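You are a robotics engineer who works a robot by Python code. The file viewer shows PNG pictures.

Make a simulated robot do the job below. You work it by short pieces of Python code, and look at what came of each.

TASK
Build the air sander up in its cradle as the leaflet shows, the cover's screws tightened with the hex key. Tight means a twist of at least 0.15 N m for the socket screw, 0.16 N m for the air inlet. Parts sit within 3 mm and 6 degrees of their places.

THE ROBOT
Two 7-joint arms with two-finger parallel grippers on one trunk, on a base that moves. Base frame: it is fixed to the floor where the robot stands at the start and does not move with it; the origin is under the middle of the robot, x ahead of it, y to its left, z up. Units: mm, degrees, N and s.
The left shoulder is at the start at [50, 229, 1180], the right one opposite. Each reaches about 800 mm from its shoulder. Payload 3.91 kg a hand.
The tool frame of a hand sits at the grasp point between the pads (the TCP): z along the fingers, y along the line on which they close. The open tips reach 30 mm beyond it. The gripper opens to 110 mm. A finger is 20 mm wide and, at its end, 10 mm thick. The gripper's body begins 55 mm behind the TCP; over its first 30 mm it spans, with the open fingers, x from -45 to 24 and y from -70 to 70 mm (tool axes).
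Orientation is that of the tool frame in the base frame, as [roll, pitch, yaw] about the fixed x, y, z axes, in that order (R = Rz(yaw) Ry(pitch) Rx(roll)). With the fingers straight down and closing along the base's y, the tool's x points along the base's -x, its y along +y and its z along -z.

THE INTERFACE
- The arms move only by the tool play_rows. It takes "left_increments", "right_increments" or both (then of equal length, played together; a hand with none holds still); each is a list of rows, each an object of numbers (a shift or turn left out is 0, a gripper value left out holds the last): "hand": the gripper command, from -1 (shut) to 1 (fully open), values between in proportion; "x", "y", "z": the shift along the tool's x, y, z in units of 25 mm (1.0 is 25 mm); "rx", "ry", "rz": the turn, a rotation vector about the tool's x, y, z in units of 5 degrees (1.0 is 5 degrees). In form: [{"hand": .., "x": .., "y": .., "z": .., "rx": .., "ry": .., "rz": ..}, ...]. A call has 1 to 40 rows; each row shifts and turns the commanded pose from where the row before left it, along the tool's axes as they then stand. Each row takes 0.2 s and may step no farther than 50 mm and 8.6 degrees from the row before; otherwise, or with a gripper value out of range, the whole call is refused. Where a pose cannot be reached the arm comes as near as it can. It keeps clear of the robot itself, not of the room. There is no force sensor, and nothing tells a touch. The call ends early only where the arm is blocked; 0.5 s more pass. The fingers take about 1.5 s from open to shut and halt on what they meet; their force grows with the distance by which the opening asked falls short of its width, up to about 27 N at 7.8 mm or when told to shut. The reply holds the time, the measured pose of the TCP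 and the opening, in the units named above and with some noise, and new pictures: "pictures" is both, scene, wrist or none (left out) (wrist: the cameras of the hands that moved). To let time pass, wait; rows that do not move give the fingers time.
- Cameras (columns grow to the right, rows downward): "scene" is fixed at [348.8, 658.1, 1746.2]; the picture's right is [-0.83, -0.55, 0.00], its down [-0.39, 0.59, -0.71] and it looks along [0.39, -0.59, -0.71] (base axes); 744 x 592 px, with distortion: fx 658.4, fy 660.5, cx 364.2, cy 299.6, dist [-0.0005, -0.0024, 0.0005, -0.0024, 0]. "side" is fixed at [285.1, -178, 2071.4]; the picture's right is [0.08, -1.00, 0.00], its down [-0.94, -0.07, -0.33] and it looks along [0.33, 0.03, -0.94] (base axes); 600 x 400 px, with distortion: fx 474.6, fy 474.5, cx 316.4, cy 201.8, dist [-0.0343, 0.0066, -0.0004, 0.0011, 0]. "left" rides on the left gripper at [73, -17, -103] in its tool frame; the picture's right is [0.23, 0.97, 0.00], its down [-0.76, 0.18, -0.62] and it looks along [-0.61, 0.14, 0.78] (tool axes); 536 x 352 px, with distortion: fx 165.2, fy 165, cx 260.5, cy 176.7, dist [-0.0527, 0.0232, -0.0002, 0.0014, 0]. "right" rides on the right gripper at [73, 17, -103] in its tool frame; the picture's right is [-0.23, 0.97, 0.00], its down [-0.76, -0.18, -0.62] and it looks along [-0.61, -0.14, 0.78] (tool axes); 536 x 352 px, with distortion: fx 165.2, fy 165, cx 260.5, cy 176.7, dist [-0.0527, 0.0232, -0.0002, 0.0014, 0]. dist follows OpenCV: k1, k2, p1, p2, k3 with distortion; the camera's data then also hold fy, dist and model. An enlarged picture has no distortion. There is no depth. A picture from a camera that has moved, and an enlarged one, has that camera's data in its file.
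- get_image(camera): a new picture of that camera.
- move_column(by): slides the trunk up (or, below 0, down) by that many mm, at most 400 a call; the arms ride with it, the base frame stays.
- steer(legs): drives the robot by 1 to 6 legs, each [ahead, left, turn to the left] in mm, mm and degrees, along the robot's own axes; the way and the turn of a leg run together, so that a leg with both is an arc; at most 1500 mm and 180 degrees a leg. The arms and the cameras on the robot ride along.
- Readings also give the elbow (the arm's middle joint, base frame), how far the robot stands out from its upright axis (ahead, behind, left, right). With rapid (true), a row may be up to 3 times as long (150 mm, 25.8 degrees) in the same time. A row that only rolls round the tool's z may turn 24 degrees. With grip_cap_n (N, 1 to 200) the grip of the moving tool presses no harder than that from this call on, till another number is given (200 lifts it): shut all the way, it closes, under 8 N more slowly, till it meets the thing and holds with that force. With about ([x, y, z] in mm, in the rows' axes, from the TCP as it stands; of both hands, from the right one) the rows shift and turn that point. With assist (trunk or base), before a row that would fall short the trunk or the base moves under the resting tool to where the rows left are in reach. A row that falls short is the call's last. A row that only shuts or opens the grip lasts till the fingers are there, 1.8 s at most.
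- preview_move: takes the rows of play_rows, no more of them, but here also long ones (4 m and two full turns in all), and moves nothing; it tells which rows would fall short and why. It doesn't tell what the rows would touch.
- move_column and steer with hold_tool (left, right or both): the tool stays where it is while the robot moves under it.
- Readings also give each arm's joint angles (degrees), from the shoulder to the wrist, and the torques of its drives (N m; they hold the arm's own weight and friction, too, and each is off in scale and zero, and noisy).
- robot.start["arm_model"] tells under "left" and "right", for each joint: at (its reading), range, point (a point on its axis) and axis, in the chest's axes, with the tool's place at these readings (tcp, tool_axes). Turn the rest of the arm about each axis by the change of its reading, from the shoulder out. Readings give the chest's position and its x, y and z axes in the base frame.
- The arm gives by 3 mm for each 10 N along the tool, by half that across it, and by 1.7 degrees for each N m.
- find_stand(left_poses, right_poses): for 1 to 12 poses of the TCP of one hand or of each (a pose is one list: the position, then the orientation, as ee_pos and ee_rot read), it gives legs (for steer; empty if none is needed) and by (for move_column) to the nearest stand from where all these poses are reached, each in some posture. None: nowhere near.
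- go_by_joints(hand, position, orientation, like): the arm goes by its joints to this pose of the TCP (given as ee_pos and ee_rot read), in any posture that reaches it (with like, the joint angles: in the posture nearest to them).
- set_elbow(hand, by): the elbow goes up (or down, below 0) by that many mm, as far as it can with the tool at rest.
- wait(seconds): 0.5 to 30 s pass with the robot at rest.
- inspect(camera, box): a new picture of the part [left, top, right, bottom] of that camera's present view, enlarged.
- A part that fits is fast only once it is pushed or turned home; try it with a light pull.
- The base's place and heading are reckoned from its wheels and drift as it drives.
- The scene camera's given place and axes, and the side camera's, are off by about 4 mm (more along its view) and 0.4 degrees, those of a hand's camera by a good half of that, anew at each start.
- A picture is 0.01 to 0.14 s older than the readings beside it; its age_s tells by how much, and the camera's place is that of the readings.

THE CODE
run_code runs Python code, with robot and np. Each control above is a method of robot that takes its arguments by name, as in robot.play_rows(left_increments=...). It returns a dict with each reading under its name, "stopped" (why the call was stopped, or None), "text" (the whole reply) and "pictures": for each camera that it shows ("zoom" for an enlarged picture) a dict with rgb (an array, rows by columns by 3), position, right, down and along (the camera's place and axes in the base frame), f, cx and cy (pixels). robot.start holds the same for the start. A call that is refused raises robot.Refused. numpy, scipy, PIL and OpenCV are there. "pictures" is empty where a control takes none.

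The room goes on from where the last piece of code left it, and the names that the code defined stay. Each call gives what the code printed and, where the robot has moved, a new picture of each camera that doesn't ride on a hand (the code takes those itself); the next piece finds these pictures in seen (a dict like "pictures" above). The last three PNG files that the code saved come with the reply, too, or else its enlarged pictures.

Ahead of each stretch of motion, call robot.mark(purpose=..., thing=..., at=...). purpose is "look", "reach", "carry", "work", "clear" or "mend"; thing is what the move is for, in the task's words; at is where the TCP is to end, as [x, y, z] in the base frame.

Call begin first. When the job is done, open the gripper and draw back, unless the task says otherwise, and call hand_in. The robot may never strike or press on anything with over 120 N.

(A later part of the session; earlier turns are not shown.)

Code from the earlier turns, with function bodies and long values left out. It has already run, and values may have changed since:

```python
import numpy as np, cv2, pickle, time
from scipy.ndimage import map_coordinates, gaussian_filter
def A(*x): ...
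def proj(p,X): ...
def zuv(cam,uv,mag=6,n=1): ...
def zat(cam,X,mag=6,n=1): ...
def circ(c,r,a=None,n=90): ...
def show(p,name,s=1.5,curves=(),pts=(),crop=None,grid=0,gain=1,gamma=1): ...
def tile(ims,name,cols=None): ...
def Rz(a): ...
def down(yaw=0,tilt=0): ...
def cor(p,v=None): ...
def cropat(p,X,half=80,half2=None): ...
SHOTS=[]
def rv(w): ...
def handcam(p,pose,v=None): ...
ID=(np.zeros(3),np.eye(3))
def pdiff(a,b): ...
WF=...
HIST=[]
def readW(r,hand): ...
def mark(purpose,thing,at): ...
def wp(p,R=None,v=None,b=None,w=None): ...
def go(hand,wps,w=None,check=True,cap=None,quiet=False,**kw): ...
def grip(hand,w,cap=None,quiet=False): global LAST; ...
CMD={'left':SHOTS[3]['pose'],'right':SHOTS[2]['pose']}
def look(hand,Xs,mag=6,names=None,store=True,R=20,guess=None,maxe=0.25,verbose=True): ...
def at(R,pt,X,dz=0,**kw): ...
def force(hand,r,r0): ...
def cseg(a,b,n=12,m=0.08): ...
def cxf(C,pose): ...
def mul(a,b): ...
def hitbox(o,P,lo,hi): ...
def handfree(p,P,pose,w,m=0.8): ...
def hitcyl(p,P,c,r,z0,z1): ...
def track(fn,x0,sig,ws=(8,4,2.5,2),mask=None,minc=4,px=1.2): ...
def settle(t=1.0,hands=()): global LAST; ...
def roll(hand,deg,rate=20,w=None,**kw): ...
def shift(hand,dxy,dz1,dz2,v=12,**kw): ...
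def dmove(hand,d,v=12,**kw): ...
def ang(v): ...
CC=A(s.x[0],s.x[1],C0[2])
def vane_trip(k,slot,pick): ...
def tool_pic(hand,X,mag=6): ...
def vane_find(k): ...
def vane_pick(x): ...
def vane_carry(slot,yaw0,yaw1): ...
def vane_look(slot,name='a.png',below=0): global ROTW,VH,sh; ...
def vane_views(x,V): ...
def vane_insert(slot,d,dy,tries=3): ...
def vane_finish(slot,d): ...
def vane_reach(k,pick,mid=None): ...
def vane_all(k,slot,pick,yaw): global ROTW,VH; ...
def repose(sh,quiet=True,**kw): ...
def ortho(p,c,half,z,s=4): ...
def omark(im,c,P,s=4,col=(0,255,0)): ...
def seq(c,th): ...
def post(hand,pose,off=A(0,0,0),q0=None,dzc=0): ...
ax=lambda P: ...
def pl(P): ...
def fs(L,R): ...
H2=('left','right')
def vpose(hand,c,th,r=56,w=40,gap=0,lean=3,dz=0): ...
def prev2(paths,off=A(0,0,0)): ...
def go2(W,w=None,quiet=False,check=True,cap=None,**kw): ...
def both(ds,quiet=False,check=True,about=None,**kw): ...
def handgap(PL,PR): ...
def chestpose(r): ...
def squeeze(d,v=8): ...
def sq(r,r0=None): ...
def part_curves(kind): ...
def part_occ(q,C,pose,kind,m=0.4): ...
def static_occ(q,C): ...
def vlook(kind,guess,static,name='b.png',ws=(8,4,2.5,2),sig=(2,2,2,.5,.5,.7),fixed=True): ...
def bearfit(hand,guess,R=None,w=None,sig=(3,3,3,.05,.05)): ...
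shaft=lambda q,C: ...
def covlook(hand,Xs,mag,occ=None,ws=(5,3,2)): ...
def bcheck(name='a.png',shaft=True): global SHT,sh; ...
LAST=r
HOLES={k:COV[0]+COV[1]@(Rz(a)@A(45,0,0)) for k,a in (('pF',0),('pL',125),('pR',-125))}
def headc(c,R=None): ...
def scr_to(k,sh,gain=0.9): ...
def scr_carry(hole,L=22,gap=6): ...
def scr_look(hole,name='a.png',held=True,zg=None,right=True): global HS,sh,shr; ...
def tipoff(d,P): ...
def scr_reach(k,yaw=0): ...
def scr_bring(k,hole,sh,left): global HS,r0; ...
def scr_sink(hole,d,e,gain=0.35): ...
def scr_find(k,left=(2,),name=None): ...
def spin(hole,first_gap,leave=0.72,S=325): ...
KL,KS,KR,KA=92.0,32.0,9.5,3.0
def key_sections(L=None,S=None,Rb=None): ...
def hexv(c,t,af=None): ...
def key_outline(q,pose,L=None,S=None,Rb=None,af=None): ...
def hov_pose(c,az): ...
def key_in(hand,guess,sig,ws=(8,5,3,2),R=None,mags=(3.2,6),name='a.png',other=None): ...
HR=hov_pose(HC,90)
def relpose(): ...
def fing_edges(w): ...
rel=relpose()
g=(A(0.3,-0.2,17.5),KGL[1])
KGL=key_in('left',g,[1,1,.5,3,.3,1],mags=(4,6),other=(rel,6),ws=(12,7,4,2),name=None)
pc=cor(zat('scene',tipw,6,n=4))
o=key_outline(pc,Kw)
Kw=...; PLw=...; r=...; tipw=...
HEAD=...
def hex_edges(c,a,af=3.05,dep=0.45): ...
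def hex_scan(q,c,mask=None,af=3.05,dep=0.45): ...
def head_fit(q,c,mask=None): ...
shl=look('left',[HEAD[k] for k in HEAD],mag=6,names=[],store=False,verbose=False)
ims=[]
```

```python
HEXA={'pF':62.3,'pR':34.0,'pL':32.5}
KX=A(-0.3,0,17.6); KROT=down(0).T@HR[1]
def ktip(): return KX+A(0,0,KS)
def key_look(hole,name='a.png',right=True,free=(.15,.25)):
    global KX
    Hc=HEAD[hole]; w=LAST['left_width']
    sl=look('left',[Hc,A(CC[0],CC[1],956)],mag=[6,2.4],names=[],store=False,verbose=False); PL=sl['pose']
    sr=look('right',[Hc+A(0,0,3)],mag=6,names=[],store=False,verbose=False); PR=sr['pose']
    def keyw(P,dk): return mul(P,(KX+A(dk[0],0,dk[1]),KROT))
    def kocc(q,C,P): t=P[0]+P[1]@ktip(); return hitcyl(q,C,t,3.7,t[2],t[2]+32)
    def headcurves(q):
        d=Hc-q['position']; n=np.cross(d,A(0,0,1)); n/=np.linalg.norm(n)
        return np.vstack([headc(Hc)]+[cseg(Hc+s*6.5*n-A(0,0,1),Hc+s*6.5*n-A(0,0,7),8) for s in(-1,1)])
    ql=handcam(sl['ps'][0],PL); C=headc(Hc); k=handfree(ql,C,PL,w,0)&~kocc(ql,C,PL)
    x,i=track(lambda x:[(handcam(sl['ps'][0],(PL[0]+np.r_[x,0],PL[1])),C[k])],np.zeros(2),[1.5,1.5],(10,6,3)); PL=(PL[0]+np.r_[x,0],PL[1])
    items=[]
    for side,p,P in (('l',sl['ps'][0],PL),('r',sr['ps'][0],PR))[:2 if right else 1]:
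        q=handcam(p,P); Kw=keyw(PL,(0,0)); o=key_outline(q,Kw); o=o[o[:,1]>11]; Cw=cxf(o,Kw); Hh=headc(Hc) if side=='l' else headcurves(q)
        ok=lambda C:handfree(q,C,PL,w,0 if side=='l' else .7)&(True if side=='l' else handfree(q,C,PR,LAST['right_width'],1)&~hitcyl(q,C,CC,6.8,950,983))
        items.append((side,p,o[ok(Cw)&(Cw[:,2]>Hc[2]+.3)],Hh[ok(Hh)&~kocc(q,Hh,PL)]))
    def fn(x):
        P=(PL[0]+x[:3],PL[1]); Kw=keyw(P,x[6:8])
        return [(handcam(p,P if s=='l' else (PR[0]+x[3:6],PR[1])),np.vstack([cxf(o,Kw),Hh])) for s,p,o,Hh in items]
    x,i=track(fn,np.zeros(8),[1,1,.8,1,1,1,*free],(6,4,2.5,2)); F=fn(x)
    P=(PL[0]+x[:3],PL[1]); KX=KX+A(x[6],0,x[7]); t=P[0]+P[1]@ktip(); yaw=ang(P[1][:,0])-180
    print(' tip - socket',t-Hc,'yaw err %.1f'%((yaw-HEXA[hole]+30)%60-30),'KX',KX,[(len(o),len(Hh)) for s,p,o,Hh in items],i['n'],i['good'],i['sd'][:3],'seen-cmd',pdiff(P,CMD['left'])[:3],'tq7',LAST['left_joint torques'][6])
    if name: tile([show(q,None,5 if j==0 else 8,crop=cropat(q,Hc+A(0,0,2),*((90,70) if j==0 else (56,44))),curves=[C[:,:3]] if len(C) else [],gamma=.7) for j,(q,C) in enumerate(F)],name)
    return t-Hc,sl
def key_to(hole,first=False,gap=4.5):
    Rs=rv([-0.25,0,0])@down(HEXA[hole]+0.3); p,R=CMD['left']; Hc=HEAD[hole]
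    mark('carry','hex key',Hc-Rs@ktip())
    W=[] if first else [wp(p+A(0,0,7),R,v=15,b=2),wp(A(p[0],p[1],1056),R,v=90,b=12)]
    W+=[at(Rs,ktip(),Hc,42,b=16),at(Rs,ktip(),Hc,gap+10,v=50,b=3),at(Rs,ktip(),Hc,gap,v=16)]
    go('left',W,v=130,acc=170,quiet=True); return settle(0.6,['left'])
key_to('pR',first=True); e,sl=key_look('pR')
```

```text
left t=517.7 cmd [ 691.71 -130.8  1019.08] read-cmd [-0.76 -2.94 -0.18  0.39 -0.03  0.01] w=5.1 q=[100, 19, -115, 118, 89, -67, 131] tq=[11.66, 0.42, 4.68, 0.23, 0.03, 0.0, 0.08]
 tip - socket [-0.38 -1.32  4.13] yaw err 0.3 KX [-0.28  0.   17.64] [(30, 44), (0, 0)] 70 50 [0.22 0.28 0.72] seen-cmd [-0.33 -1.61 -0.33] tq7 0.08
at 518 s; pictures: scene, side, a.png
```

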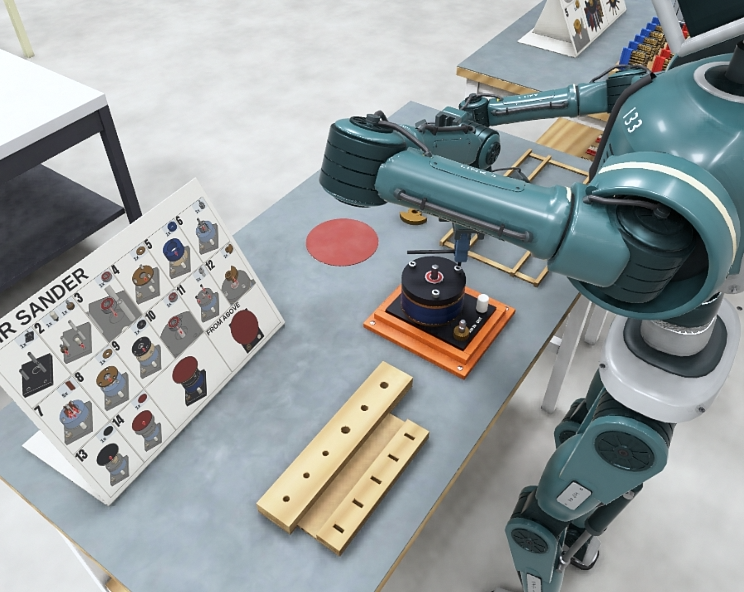

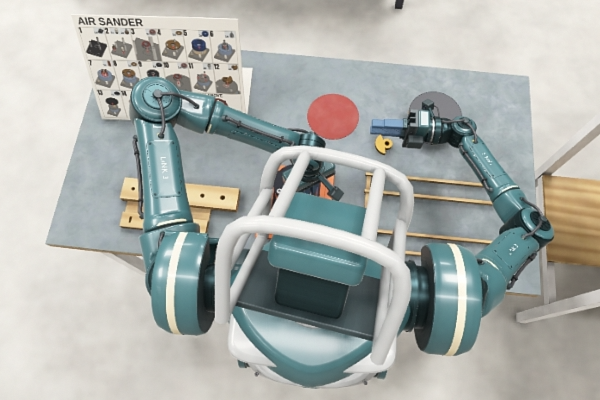

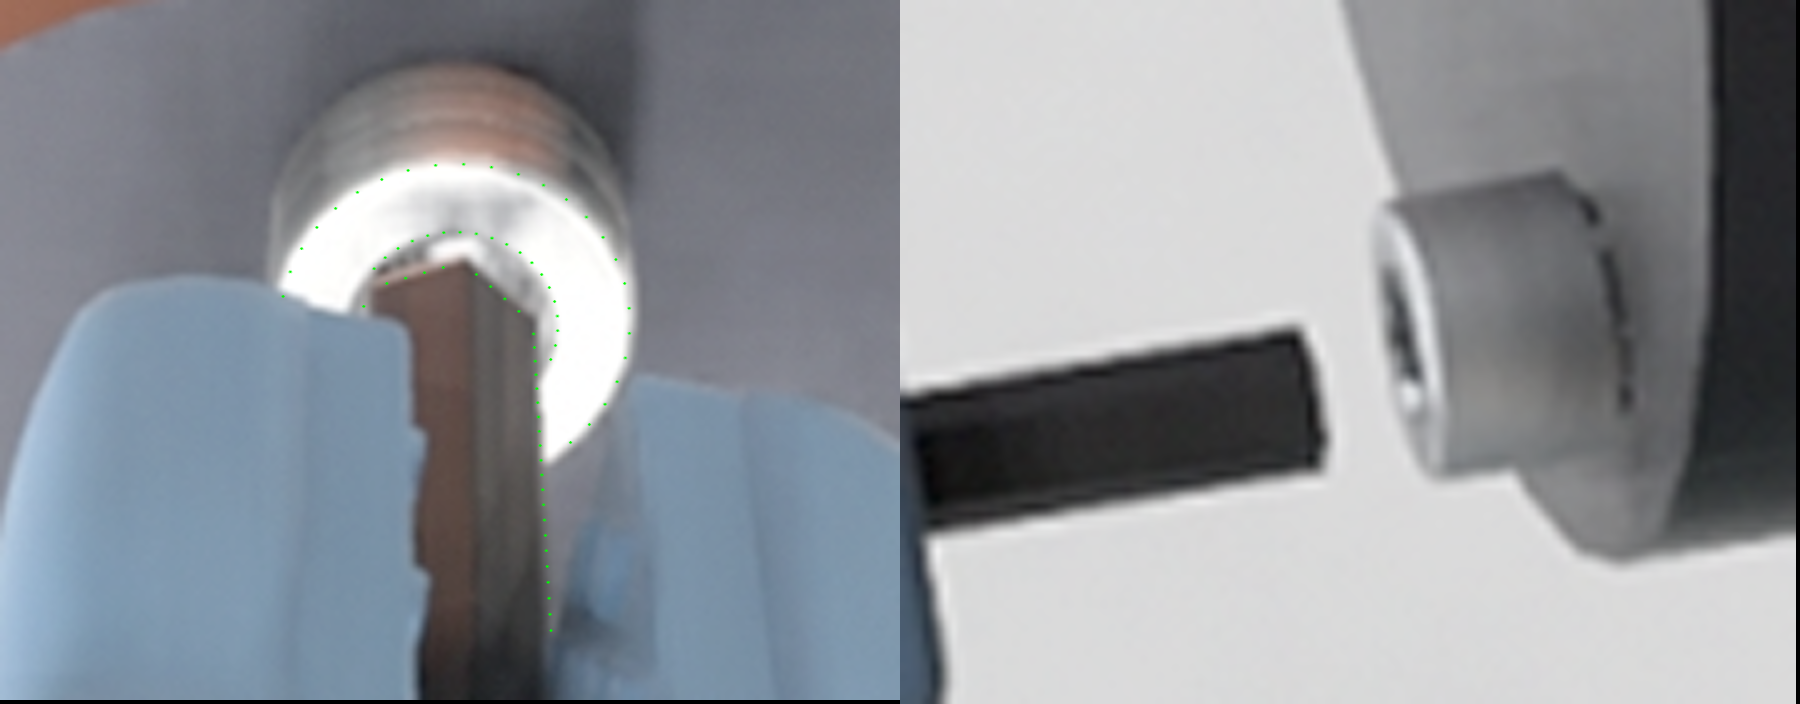

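```python
_hf=handfree
def handfree(p,P,pose,w,m=0.8):
    o=pose[1].T@(p['position']-pose[0]); Q=(P[:,:3]-pose[0])@pose[1]; h=w/2+0.9
    bad=hitbox(o,Q,(-47,-66,-125),(22.5,66,-55))
    for s in(-1,1):
        for t,z in ((10,30),(17,11),(24,-25)):
            y=sorted([s*(h-m),s*(h+t+m)]); bad|=hitbox(o,Q,(-10-m,y[0],-60),(10+m,y[1],z+m))
    return ~bad
PRw=readW(LAST,'right'); print(PRw[1].T@(HEAD['pR']-PRw[0]))
e,sl=key_look('pR',free=(.5,.6))
```

```text
[-159.6    73.54  170.89]
 tip - socket [-0.4  -1.42  4.04] yaw err 0.3 KX [-0.2   0.   17.75] [(30, 44), (0, 0)] 67 45 [0.22 0.29 0.72] seen-cmd [-0.29 -1.67 -0.31] tq7 0.08
at 518 s; pictures: a.png
```

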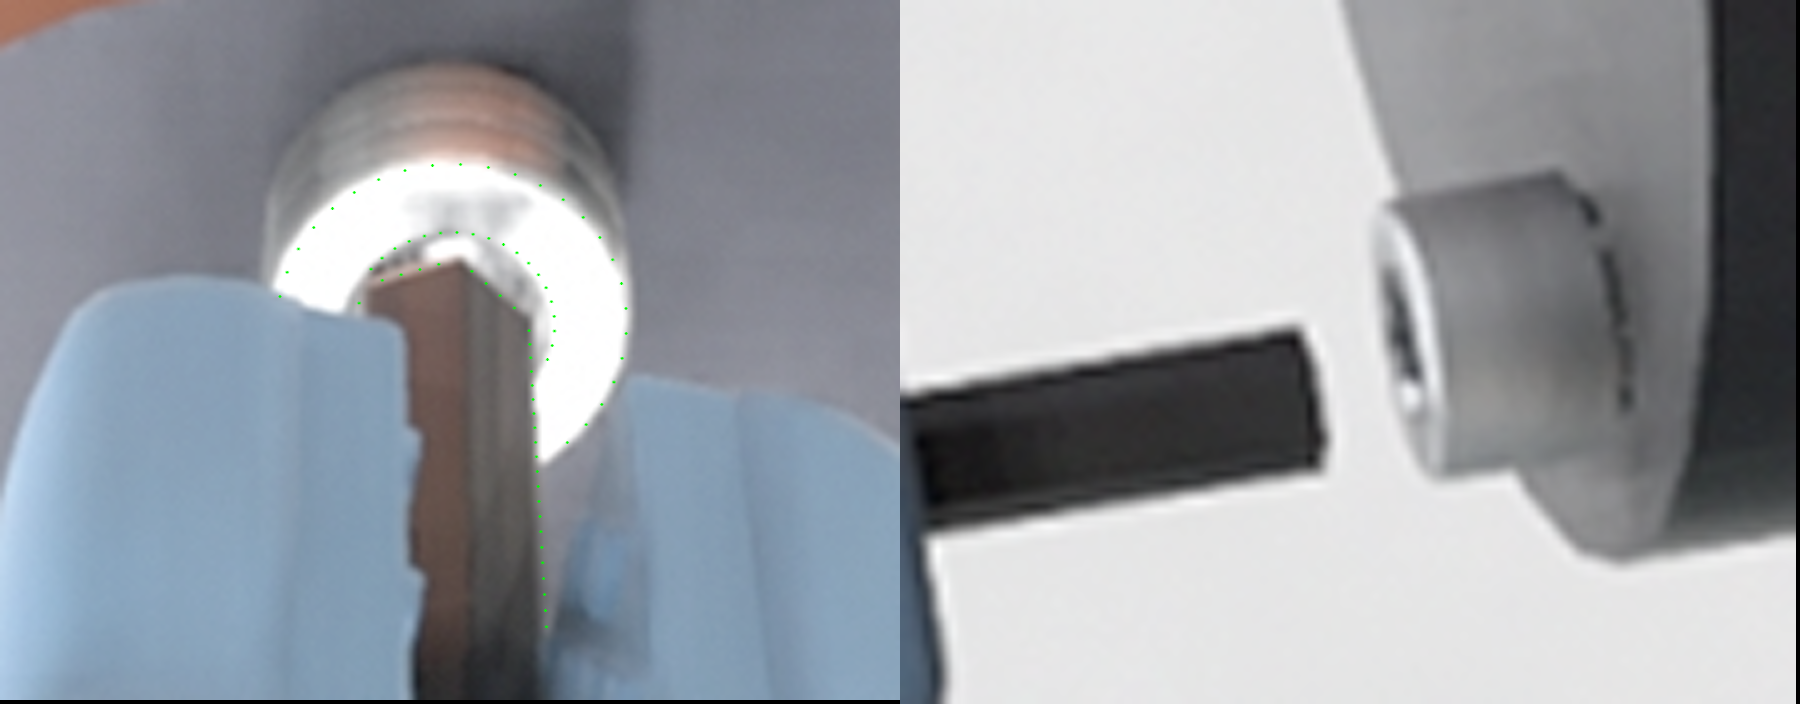

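```python
def handfree(p,P,pose,w,m=0.8):
    o=pose[1].T@(p['position']-pose[0]); Q=(P[:,:3]-pose[0])@pose[1]; h=w/2+0.9
    bad=hitbox(o,Q,(-47,-66,-125),(22.5,66,-55))
    for s in(-1,1):
        for t,z in ((10,30),(15,11),(19,-25)):
            y=sorted([s*(h-m),s*(h+t+m)]); bad|=hitbox(o,Q,(-10-m,y[0],-60),(10+m,y[1],z+m))
    return ~bad
e,sl=key_look('pR',free=(.5,.6))
```

```text
tip - socket [-0.69 -1.66  4.68] yaw err 0.3 KX [-0.09  0.   17.63] [(30, 43), (21, 96)] 162 129 [0.12 0.15 0.35] seen-cmd [-0.49 -1.85  0.21] tq7 0.08
at 518 s; pictures: a.png
```

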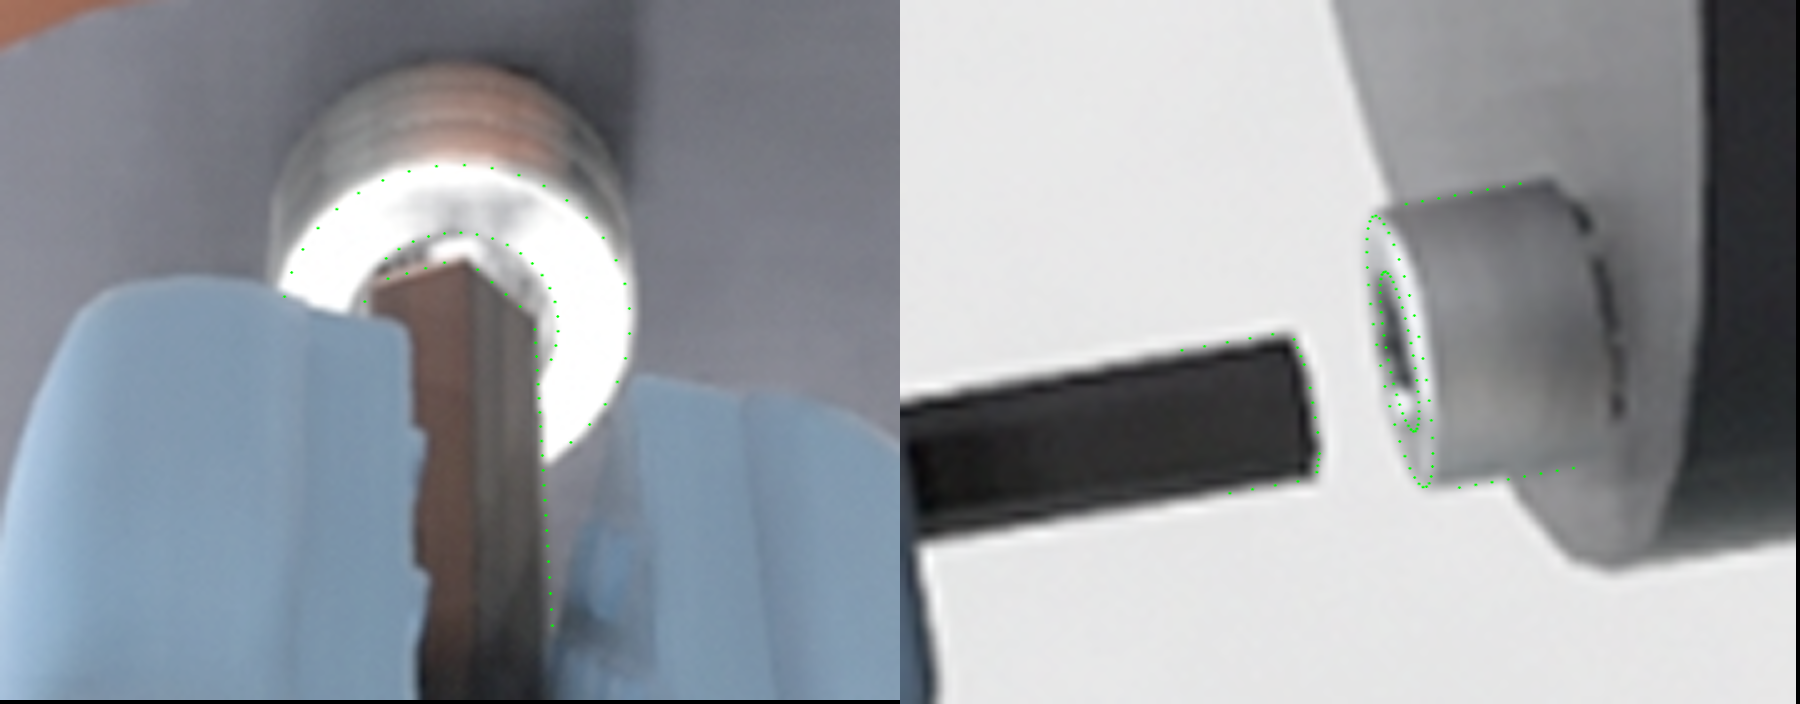

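```python
def key_align(hole,e,tries=3,tol=0.42):
    for t in range(tries):
        if np.linalg.norm(e[:2])<tol and e[2]<2.6: break
        g=0.8 if np.linalg.norm(e[:2])>1 else 0.55
        dmove('left',(-e[0]*g,-e[1]*g,-max(0.15,e[2]-1.9)),v=6,quiet=True); settle(0.5); e,sl=key_look(hole)
    return e
e=key_align('pR',e)
```

```text
tip - socket [-1.09  0.84  1.77] yaw err 0.4 KX [-0.07  0.   17.66] [(30, 35), (27, 96)] 174 145 [0.09 0.11 0.23] seen-cmd [-1.45 -0.67  0.11] tq7 0.07
 tip - socket [0.29 0.47 1.75] yaw err 0.3 KX [-0.08  0.   17.6 ] [(30, 45), (27, 78)] 164 130 [0.09 0.1  0.23] seen-cmd [-1.   -0.33  0.17] tq7 0.05
 tip - socket [0.22 0.61 2.55] yaw err 0.4 KX [-0.07  0.   17.53] [(30, 47), (27, 96)] 190 152 [0.09 0.1  0.23] seen-cmd [-0.92  0.03  1.06] tq7 0.07
at 521 s; pictures: scene, side, a.png
```

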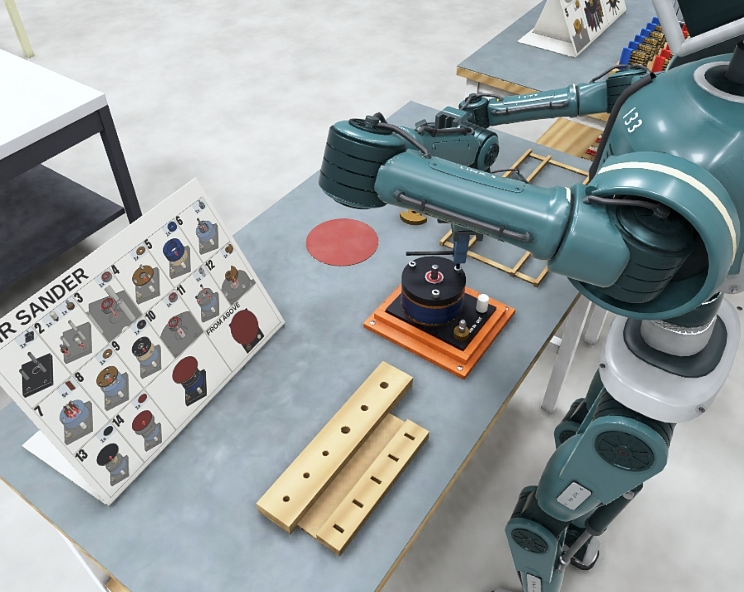

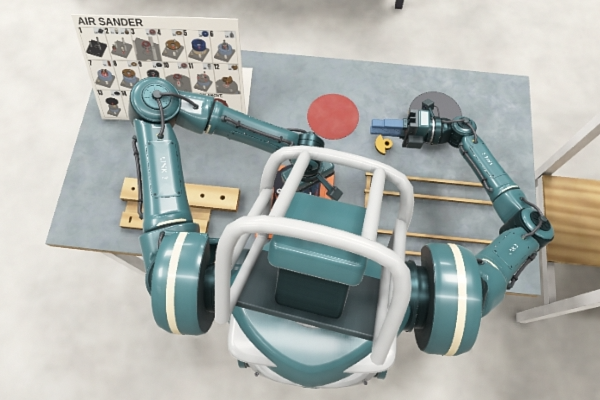

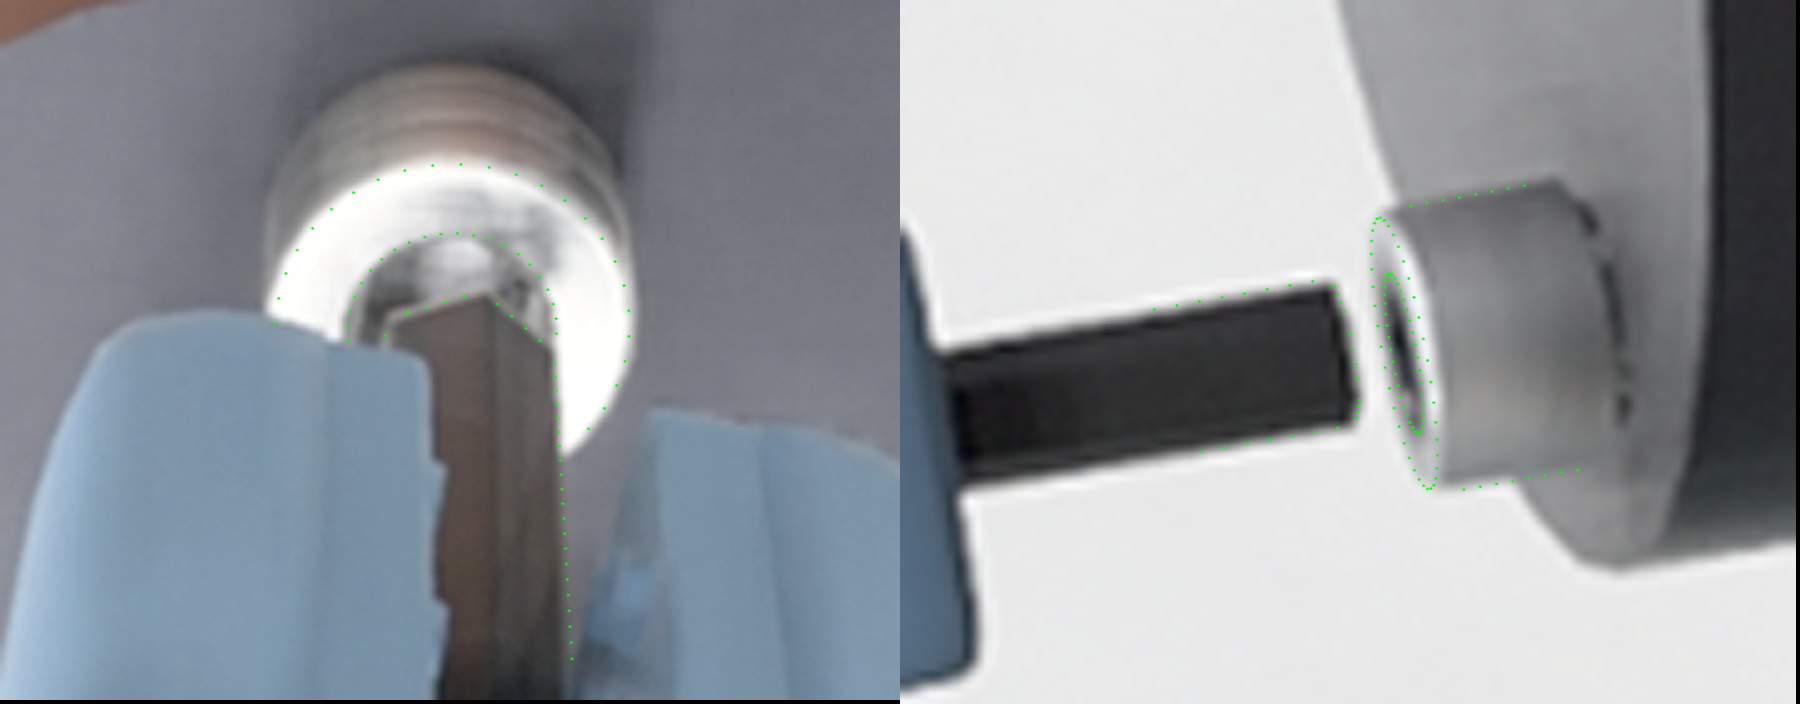

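```python
r0=LAST; mark('work','socket screw',CMD['left'][0]-A(0,0,6))
r=shift('left',(-0.1,-0.4),1.2,4.6,v=5,quiet=True); r=settle(0.5); print('F',force('left',r,r0)); e,sl=key_look('pR')
```

```text
F [ 0.16  0.06 -0.31]
 tip - socket [ 0.18  0.04 -2.79] yaw err 0.3 KX [-0.11  0.   17.53] [(18, 39), (17, 68)] 131 104 [0.12 0.15 0.37] seen-cmd [-0.88 -0.19  0.32] tq7 0.08
at 523 s; pictures: scene, side, a.png
```

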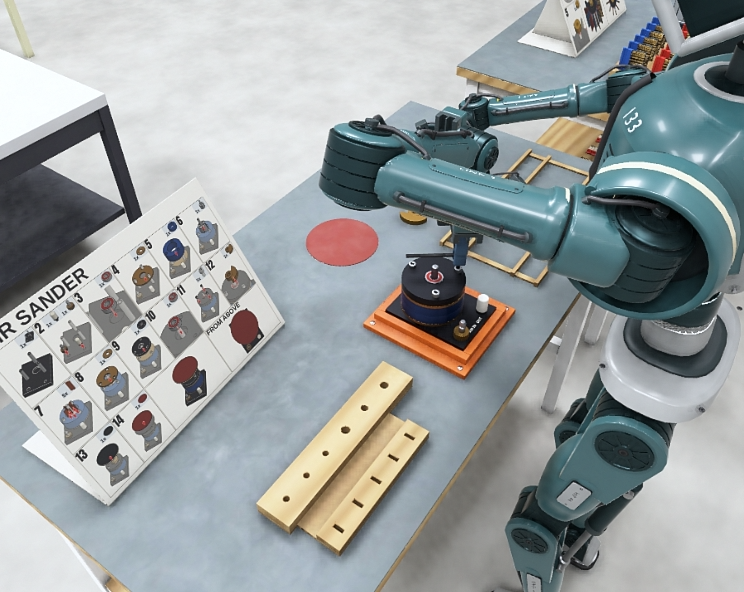

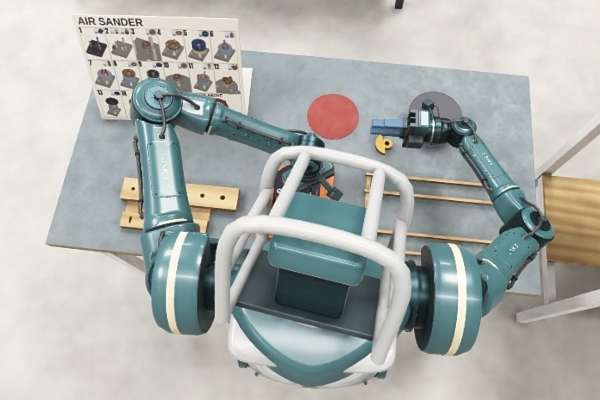

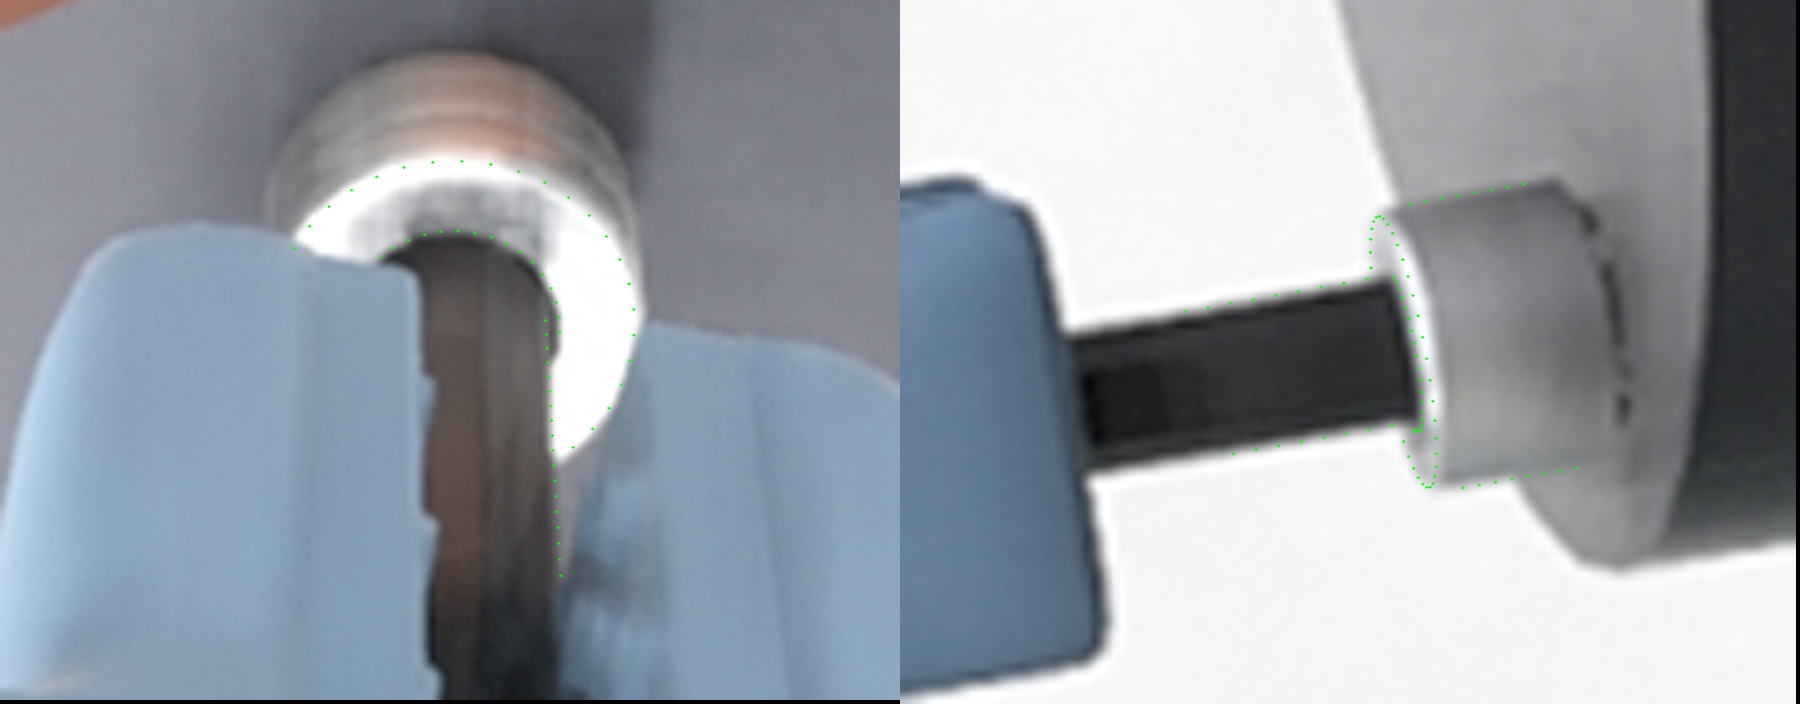

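```python
def tq7(n=1): return LAST['left_joint torques'][6]
def key_turn(first,step=12,stop=0.14,most=290,done=0):
    log=[]; a=done
    if first: roll('left',first,rate=14,quiet=True); a+=first; log.append((a,tq7(),LAST['left_width']))
    while a+step<=most and abs(tq7()-0.07)<stop:
        roll('left',step,rate=6,quiet=True); a+=step; log.append((a,tq7(),LAST['left_width']))
    print(log,'q7',LAST['left_joint angles'][6]); return a
r=dmove('left',(0,0,-2.3),v=5,quiet=True); print('F',force('left',r,r0))
TA=key_turn(110); print('F',force('left',LAST,r0)); e,sl=key_look('pR')
```

```text
F [0.53 0.87 2.79]
[(110, 0.03, 5.1), (122, 0.05, 5.1), (134, 0.04, 5.1), (146, 0.03, 5.1), (158, 0.02, 5.1), (170, 0.03, 5.1), (182, 0.03, 5.1), (194, 0.04, 5.1), (206, 0.05, 5.1), (218, 0.03, 5.1), (230, 0.01, 5.1), (242, 0.01, 5.1), (254, 0.04, 5.1), (266, 0.0, 5.1), (278, 0.11, 5.1), (290, 0.09, 5.1)] q7 -159.2
F [-1.46  3.68  1.33]
 tip - socket [-0.57  0.87 -5.95] yaw err 10.2 KX [-0.13  0.   17.53] [(15, 31), (17, 70)] 126 105 [0.2  0.29 0.69] seen-cmd [-1.26  0.46 -0.54] tq7 0.09
at 537 s; pictures: scene, side, a.png
```

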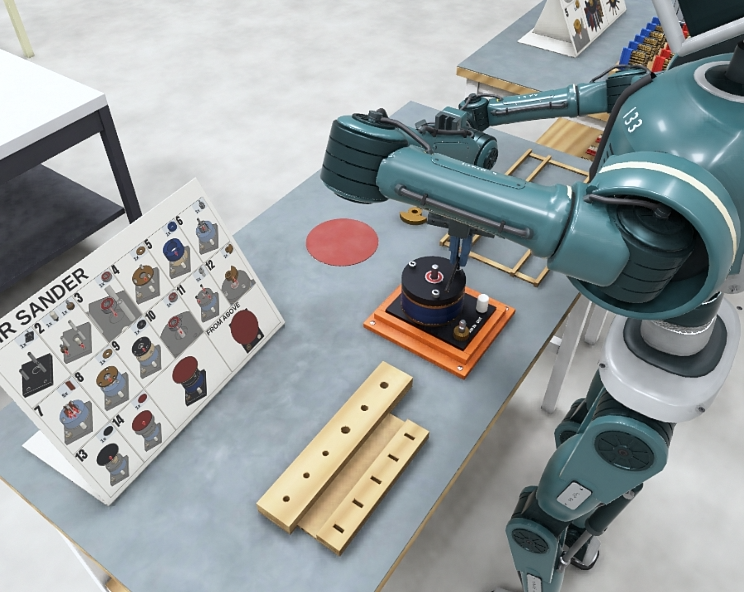

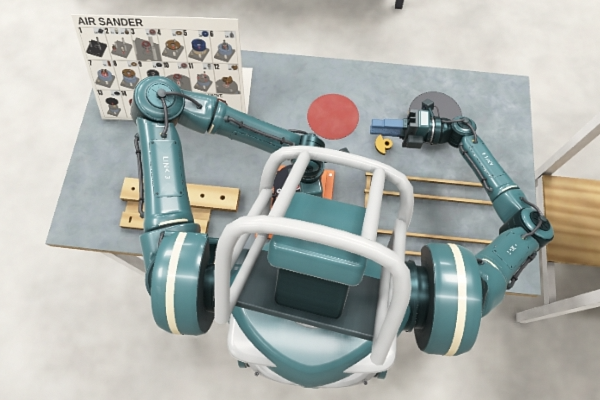

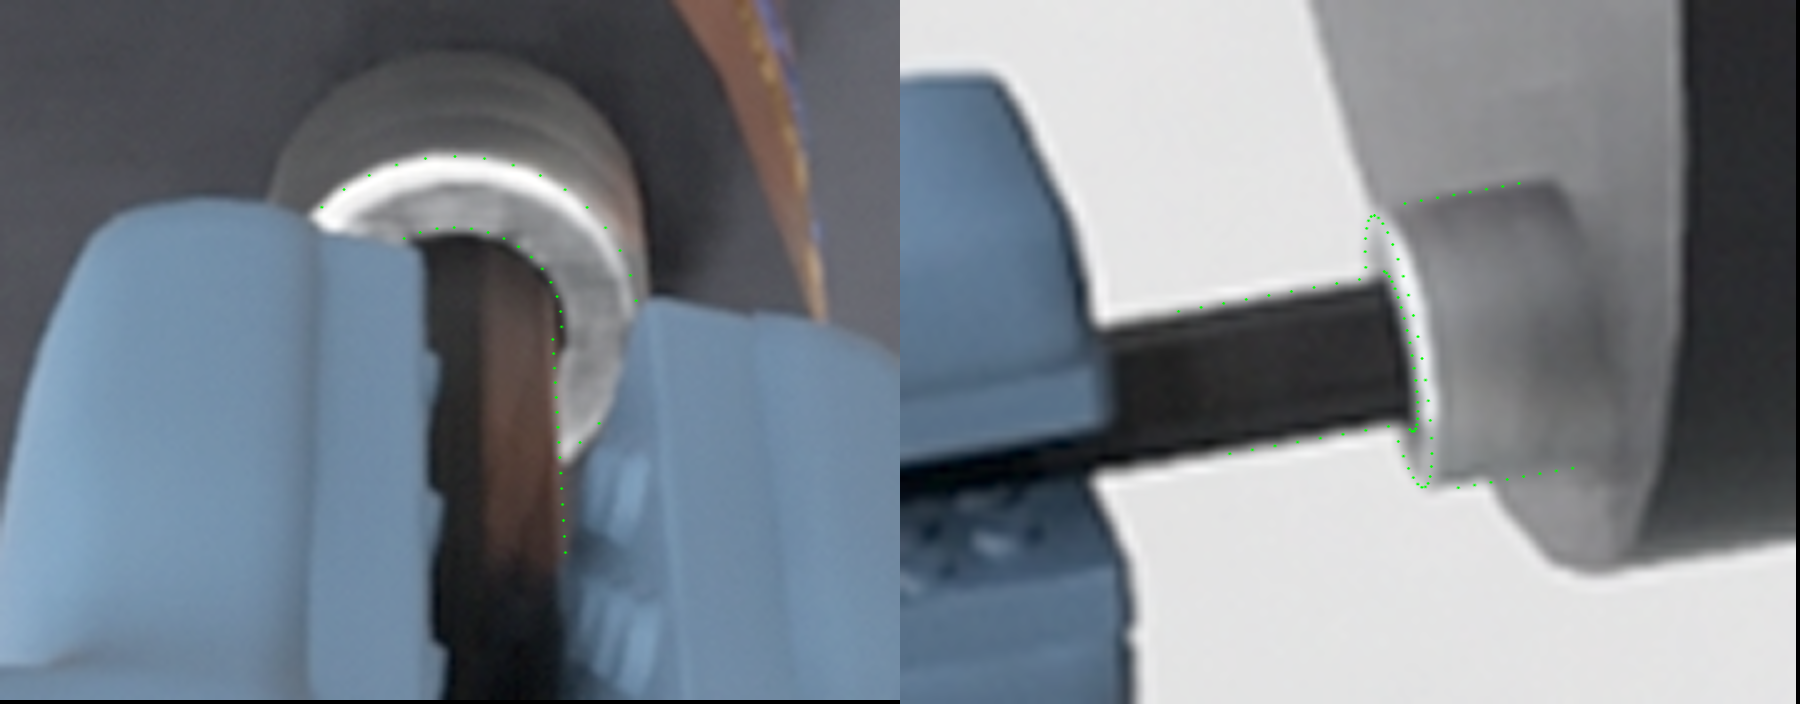

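```python
r=roll('left',10,rate=5,quiet=True); T=[tq7()]
r=settle(0.5); T.append(tq7()); print(T,LAST['left_joint angles'],LAST['left_width'],LAST["left joints allow a turn about the tool's z of"]); TA+=10
sr=look('right',[HEAD['pR']-A(0,0,4),HEAD['pF']-A(0,0,4),HEAD['pL']-A(0,0,4)],mag=6,names=[],store=False,verbose=False)
tile([show(q,None,7,crop=cropat(q,HEAD[k]-A(0,0,5),40,40),gamma=.8) for q,k in zip(sr['q'],('pR','pF','pL'))],'a.png')
```

```text
Traceback (most recent call last):
  File "code178", line 2, in <module>
    r=settle(0.5); T.append(tq7()); print(T,LAST['left_joint angles'],LAST['left_width'],LAST["left joints allow a turn about the tool's z of"]); TA+=10
                                                                                         ~~~~^^^^^^^^^^^^^^^^^^^^^^^^^^^^^^^^^^^^^^^^^^^^^^^^^^
KeyError: "left joints allow a turn about the tool's z of"
at 538 s; pictures: scene, side
```

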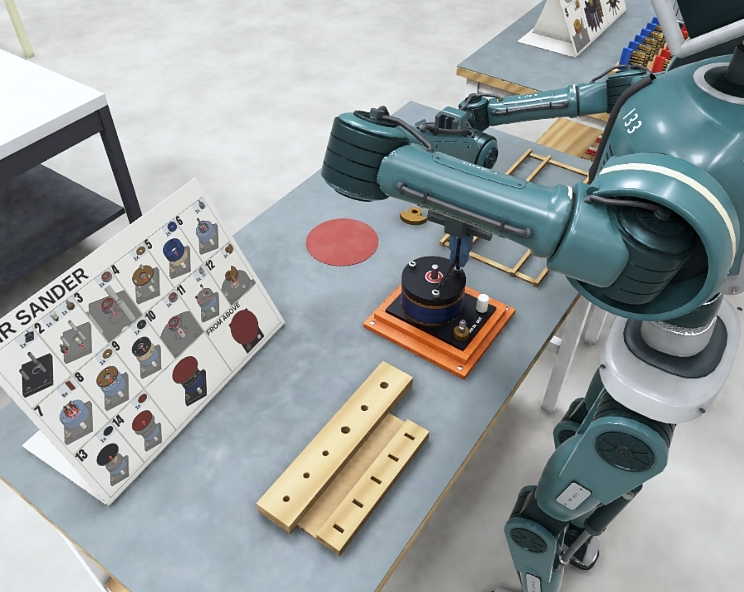

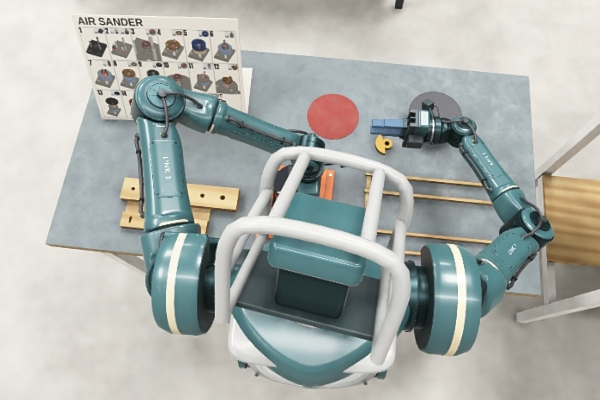

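```python
TA+=10; print(T,LAST['left_joint angles'],LAST['left_width'],LAST['left_joint torques'],pdiff(readW(LAST,'left'),CMD['left']))
sr=look('right',[HEAD['pR']-A(0,0,4),HEAD['pF']-A(0,0,4),HEAD['pL']-A(0,0,4)],mag=6,names=[],store=False,verbose=False)
tile([show(q,None,7,crop=cropat(q,HEAD[k]-A(0,0,5),40,40),gamma=.8) for q,k in zip(sr['q'],('pR','pF','pL'))],'a.png')
print([(round(r['time']),r['left_joint torques'][6],r['left_joint angles'][6]) for h,c,r in HIST if h=='left' and 40<r['time']<100 and abs(r['left_joint torques'][6]-.07)>.08])
```

```text
[0.03, 0.03] [101.6, 17.8, -117.6, 117.0, 89.7, -64.1, -169.1] 5.1 [11.51, -0.49, 5.35, -0.22, -0.25, 0.59, 0.03] [ 1.05  0.08 -0.2   0.63  0.23  0.11]
[(73, -0.05, -41.9), (75, -0.02, -146.8), (78, 0.21, -146.8), (79, -0.21, -151.4), (79, -0.27, -154.6)]
at 538 s; pictures: a.png
```

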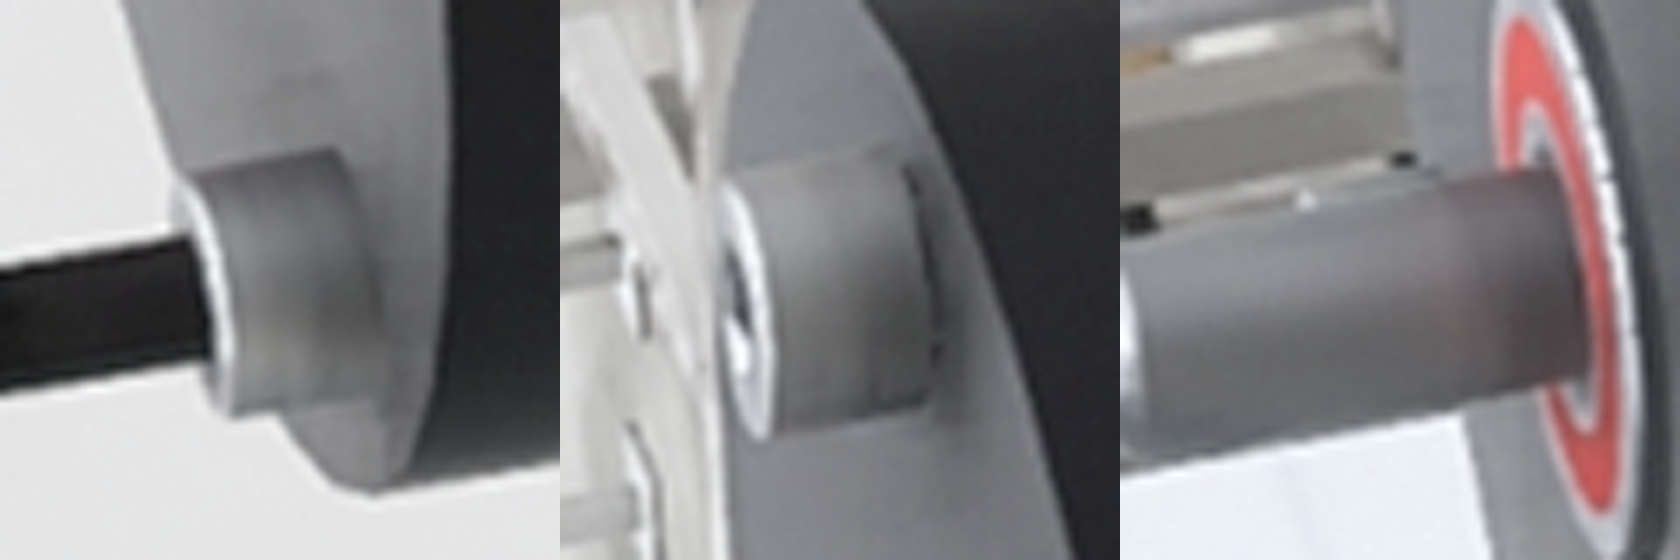

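```python
HEAD['pR'][2]-=1.04; HEXA['pR']=34.0-300+120+1.5
def key_ratchet(hole,back):
    dmove('left',(0,0,7.2),v=14,quiet=True); roll('left',-back,rate=20,quiet=True); settle(0.5)
    return key_look(hole)[0]
e=key_ratchet('pR',121.5)
```

```text
tip - socket [ 0.74 -0.43  2.51] yaw err 0.2 KX [ 0.01  0.   17.6 ] [(30, 39), (29, 84)] 163 138 [0.09 0.1  0.22] seen-cmd [-0.21 -0.49 -0.26] tq7 0.06
at 542 s; pictures: scene, side, a.png
```

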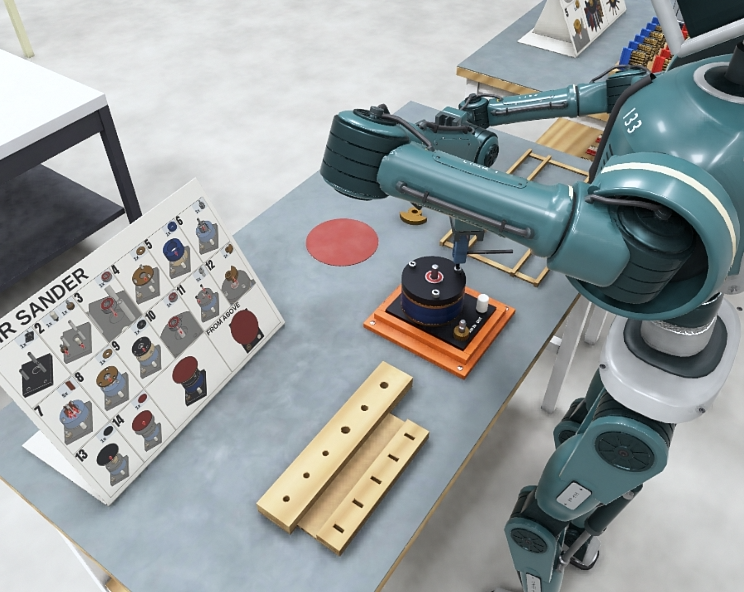

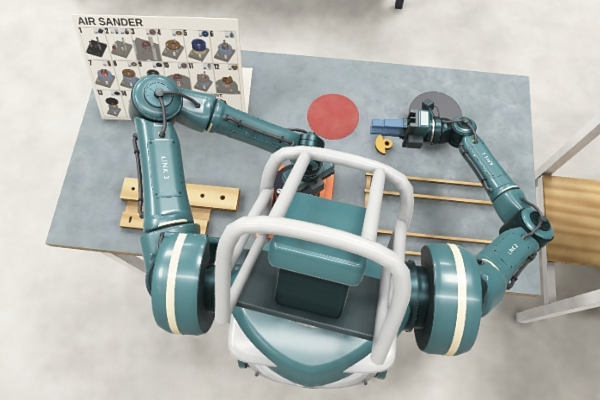

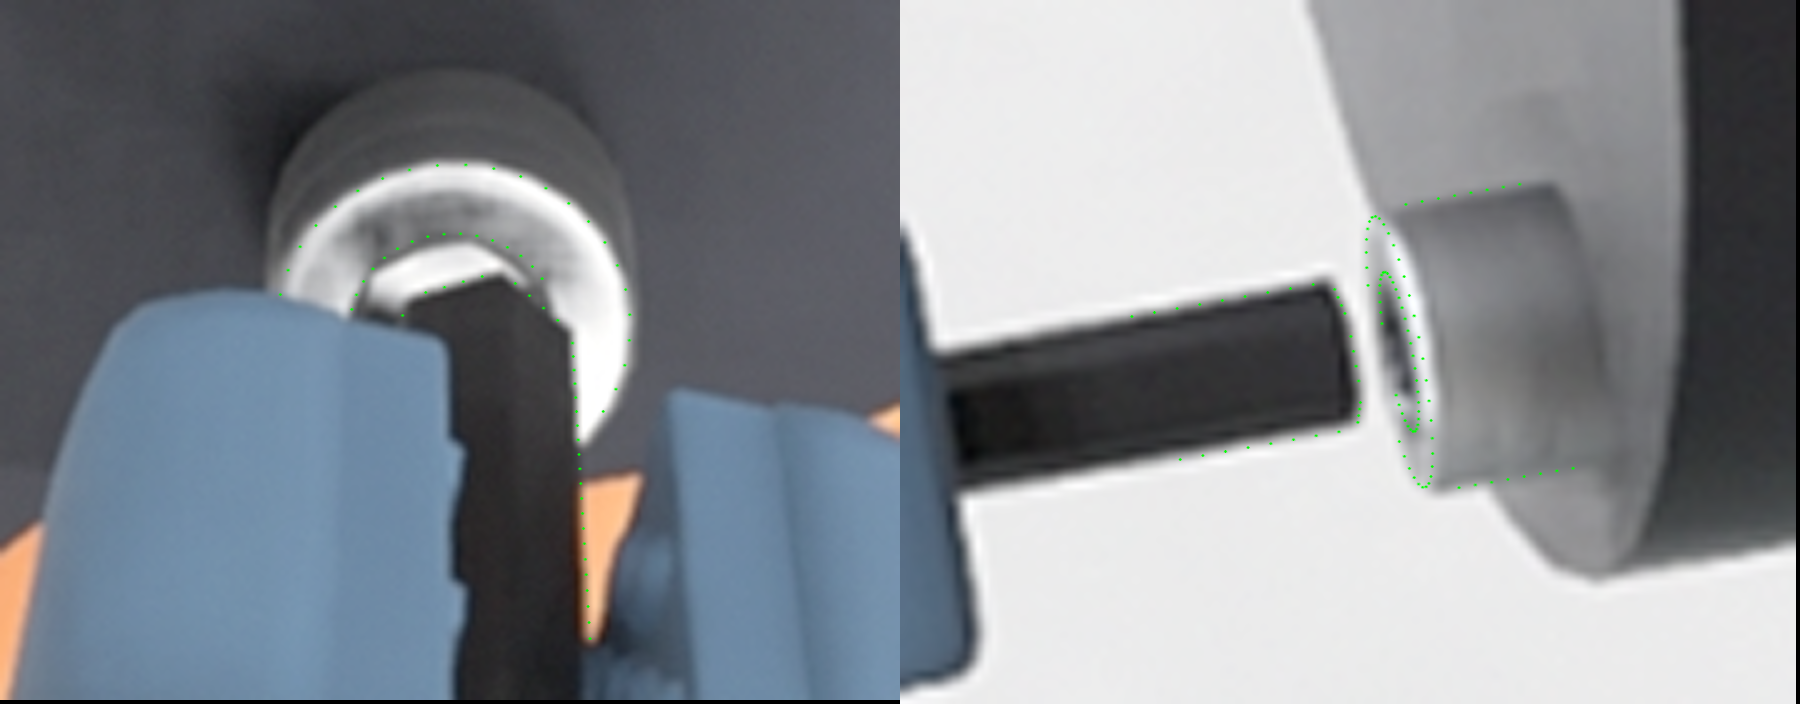

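```python
def key_insert(hole,e,g=0.6):
    global r0
    r0=LAST; shift('left',-e[:2]*g,min(1.2,e[2]/2),e[2]+2.0,v=5,quiet=True); r=settle(0.5); F=force('left',r,r0); print('F',F); e,sl=key_look(hole)
    if e[2]<-1.2 and F[2]<2.2:
        r=dmove('left',(0,0,-(4.9+e[2])),v=6,quiet=True); print('F',force('left',r,r0)); return e,True
    return e,False
e,ok=key_insert('pR',e)
if ok: TB_=key_turn(0,step=10,stop=0.2,most=115); print('F',force('left',LAST,r0)); e,sl=key_look('pR')
```

```text
F [-0.9  -1.74 -0.07]
 tip - socket [-0.09  0.11 -1.66] yaw err 0.3 KX [-0.01  0.   17.6 ] [(19, 40), (19, 69)] 140 112 [0.11 0.15 0.37] seen-cmd [-0.52 -0.06  0.09] tq7 0.06
F [-0.46 -0.38  1.34]
[(10, 0.02, 5.1), (20, 0.0, 5.1), (30, 0.0, 5.1), (40, -0.02, 5.1), (50, -0.03, 5.1), (60, -0.02, 5.1), (70, -0.04, 5.1), (80, -0.02, 5.1), (90, -0.08, 5.1), (100, -0.1, 5.1), (110, -0.13, 5.2)] q7 -156.9
F [0.4  0.67 3.95]
 tip - socket [-0.48  0.54 -4.86] yaw err 10.8 KX [-0.06  0.   17.6 ] [(16, 36), (19, 70)] 127 104 [0.21 0.29 0.7 ] seen-cmd [-0.88  0.04  0.13] tq7 -0.13
at 552 s; pictures: scene, side, a.png
```

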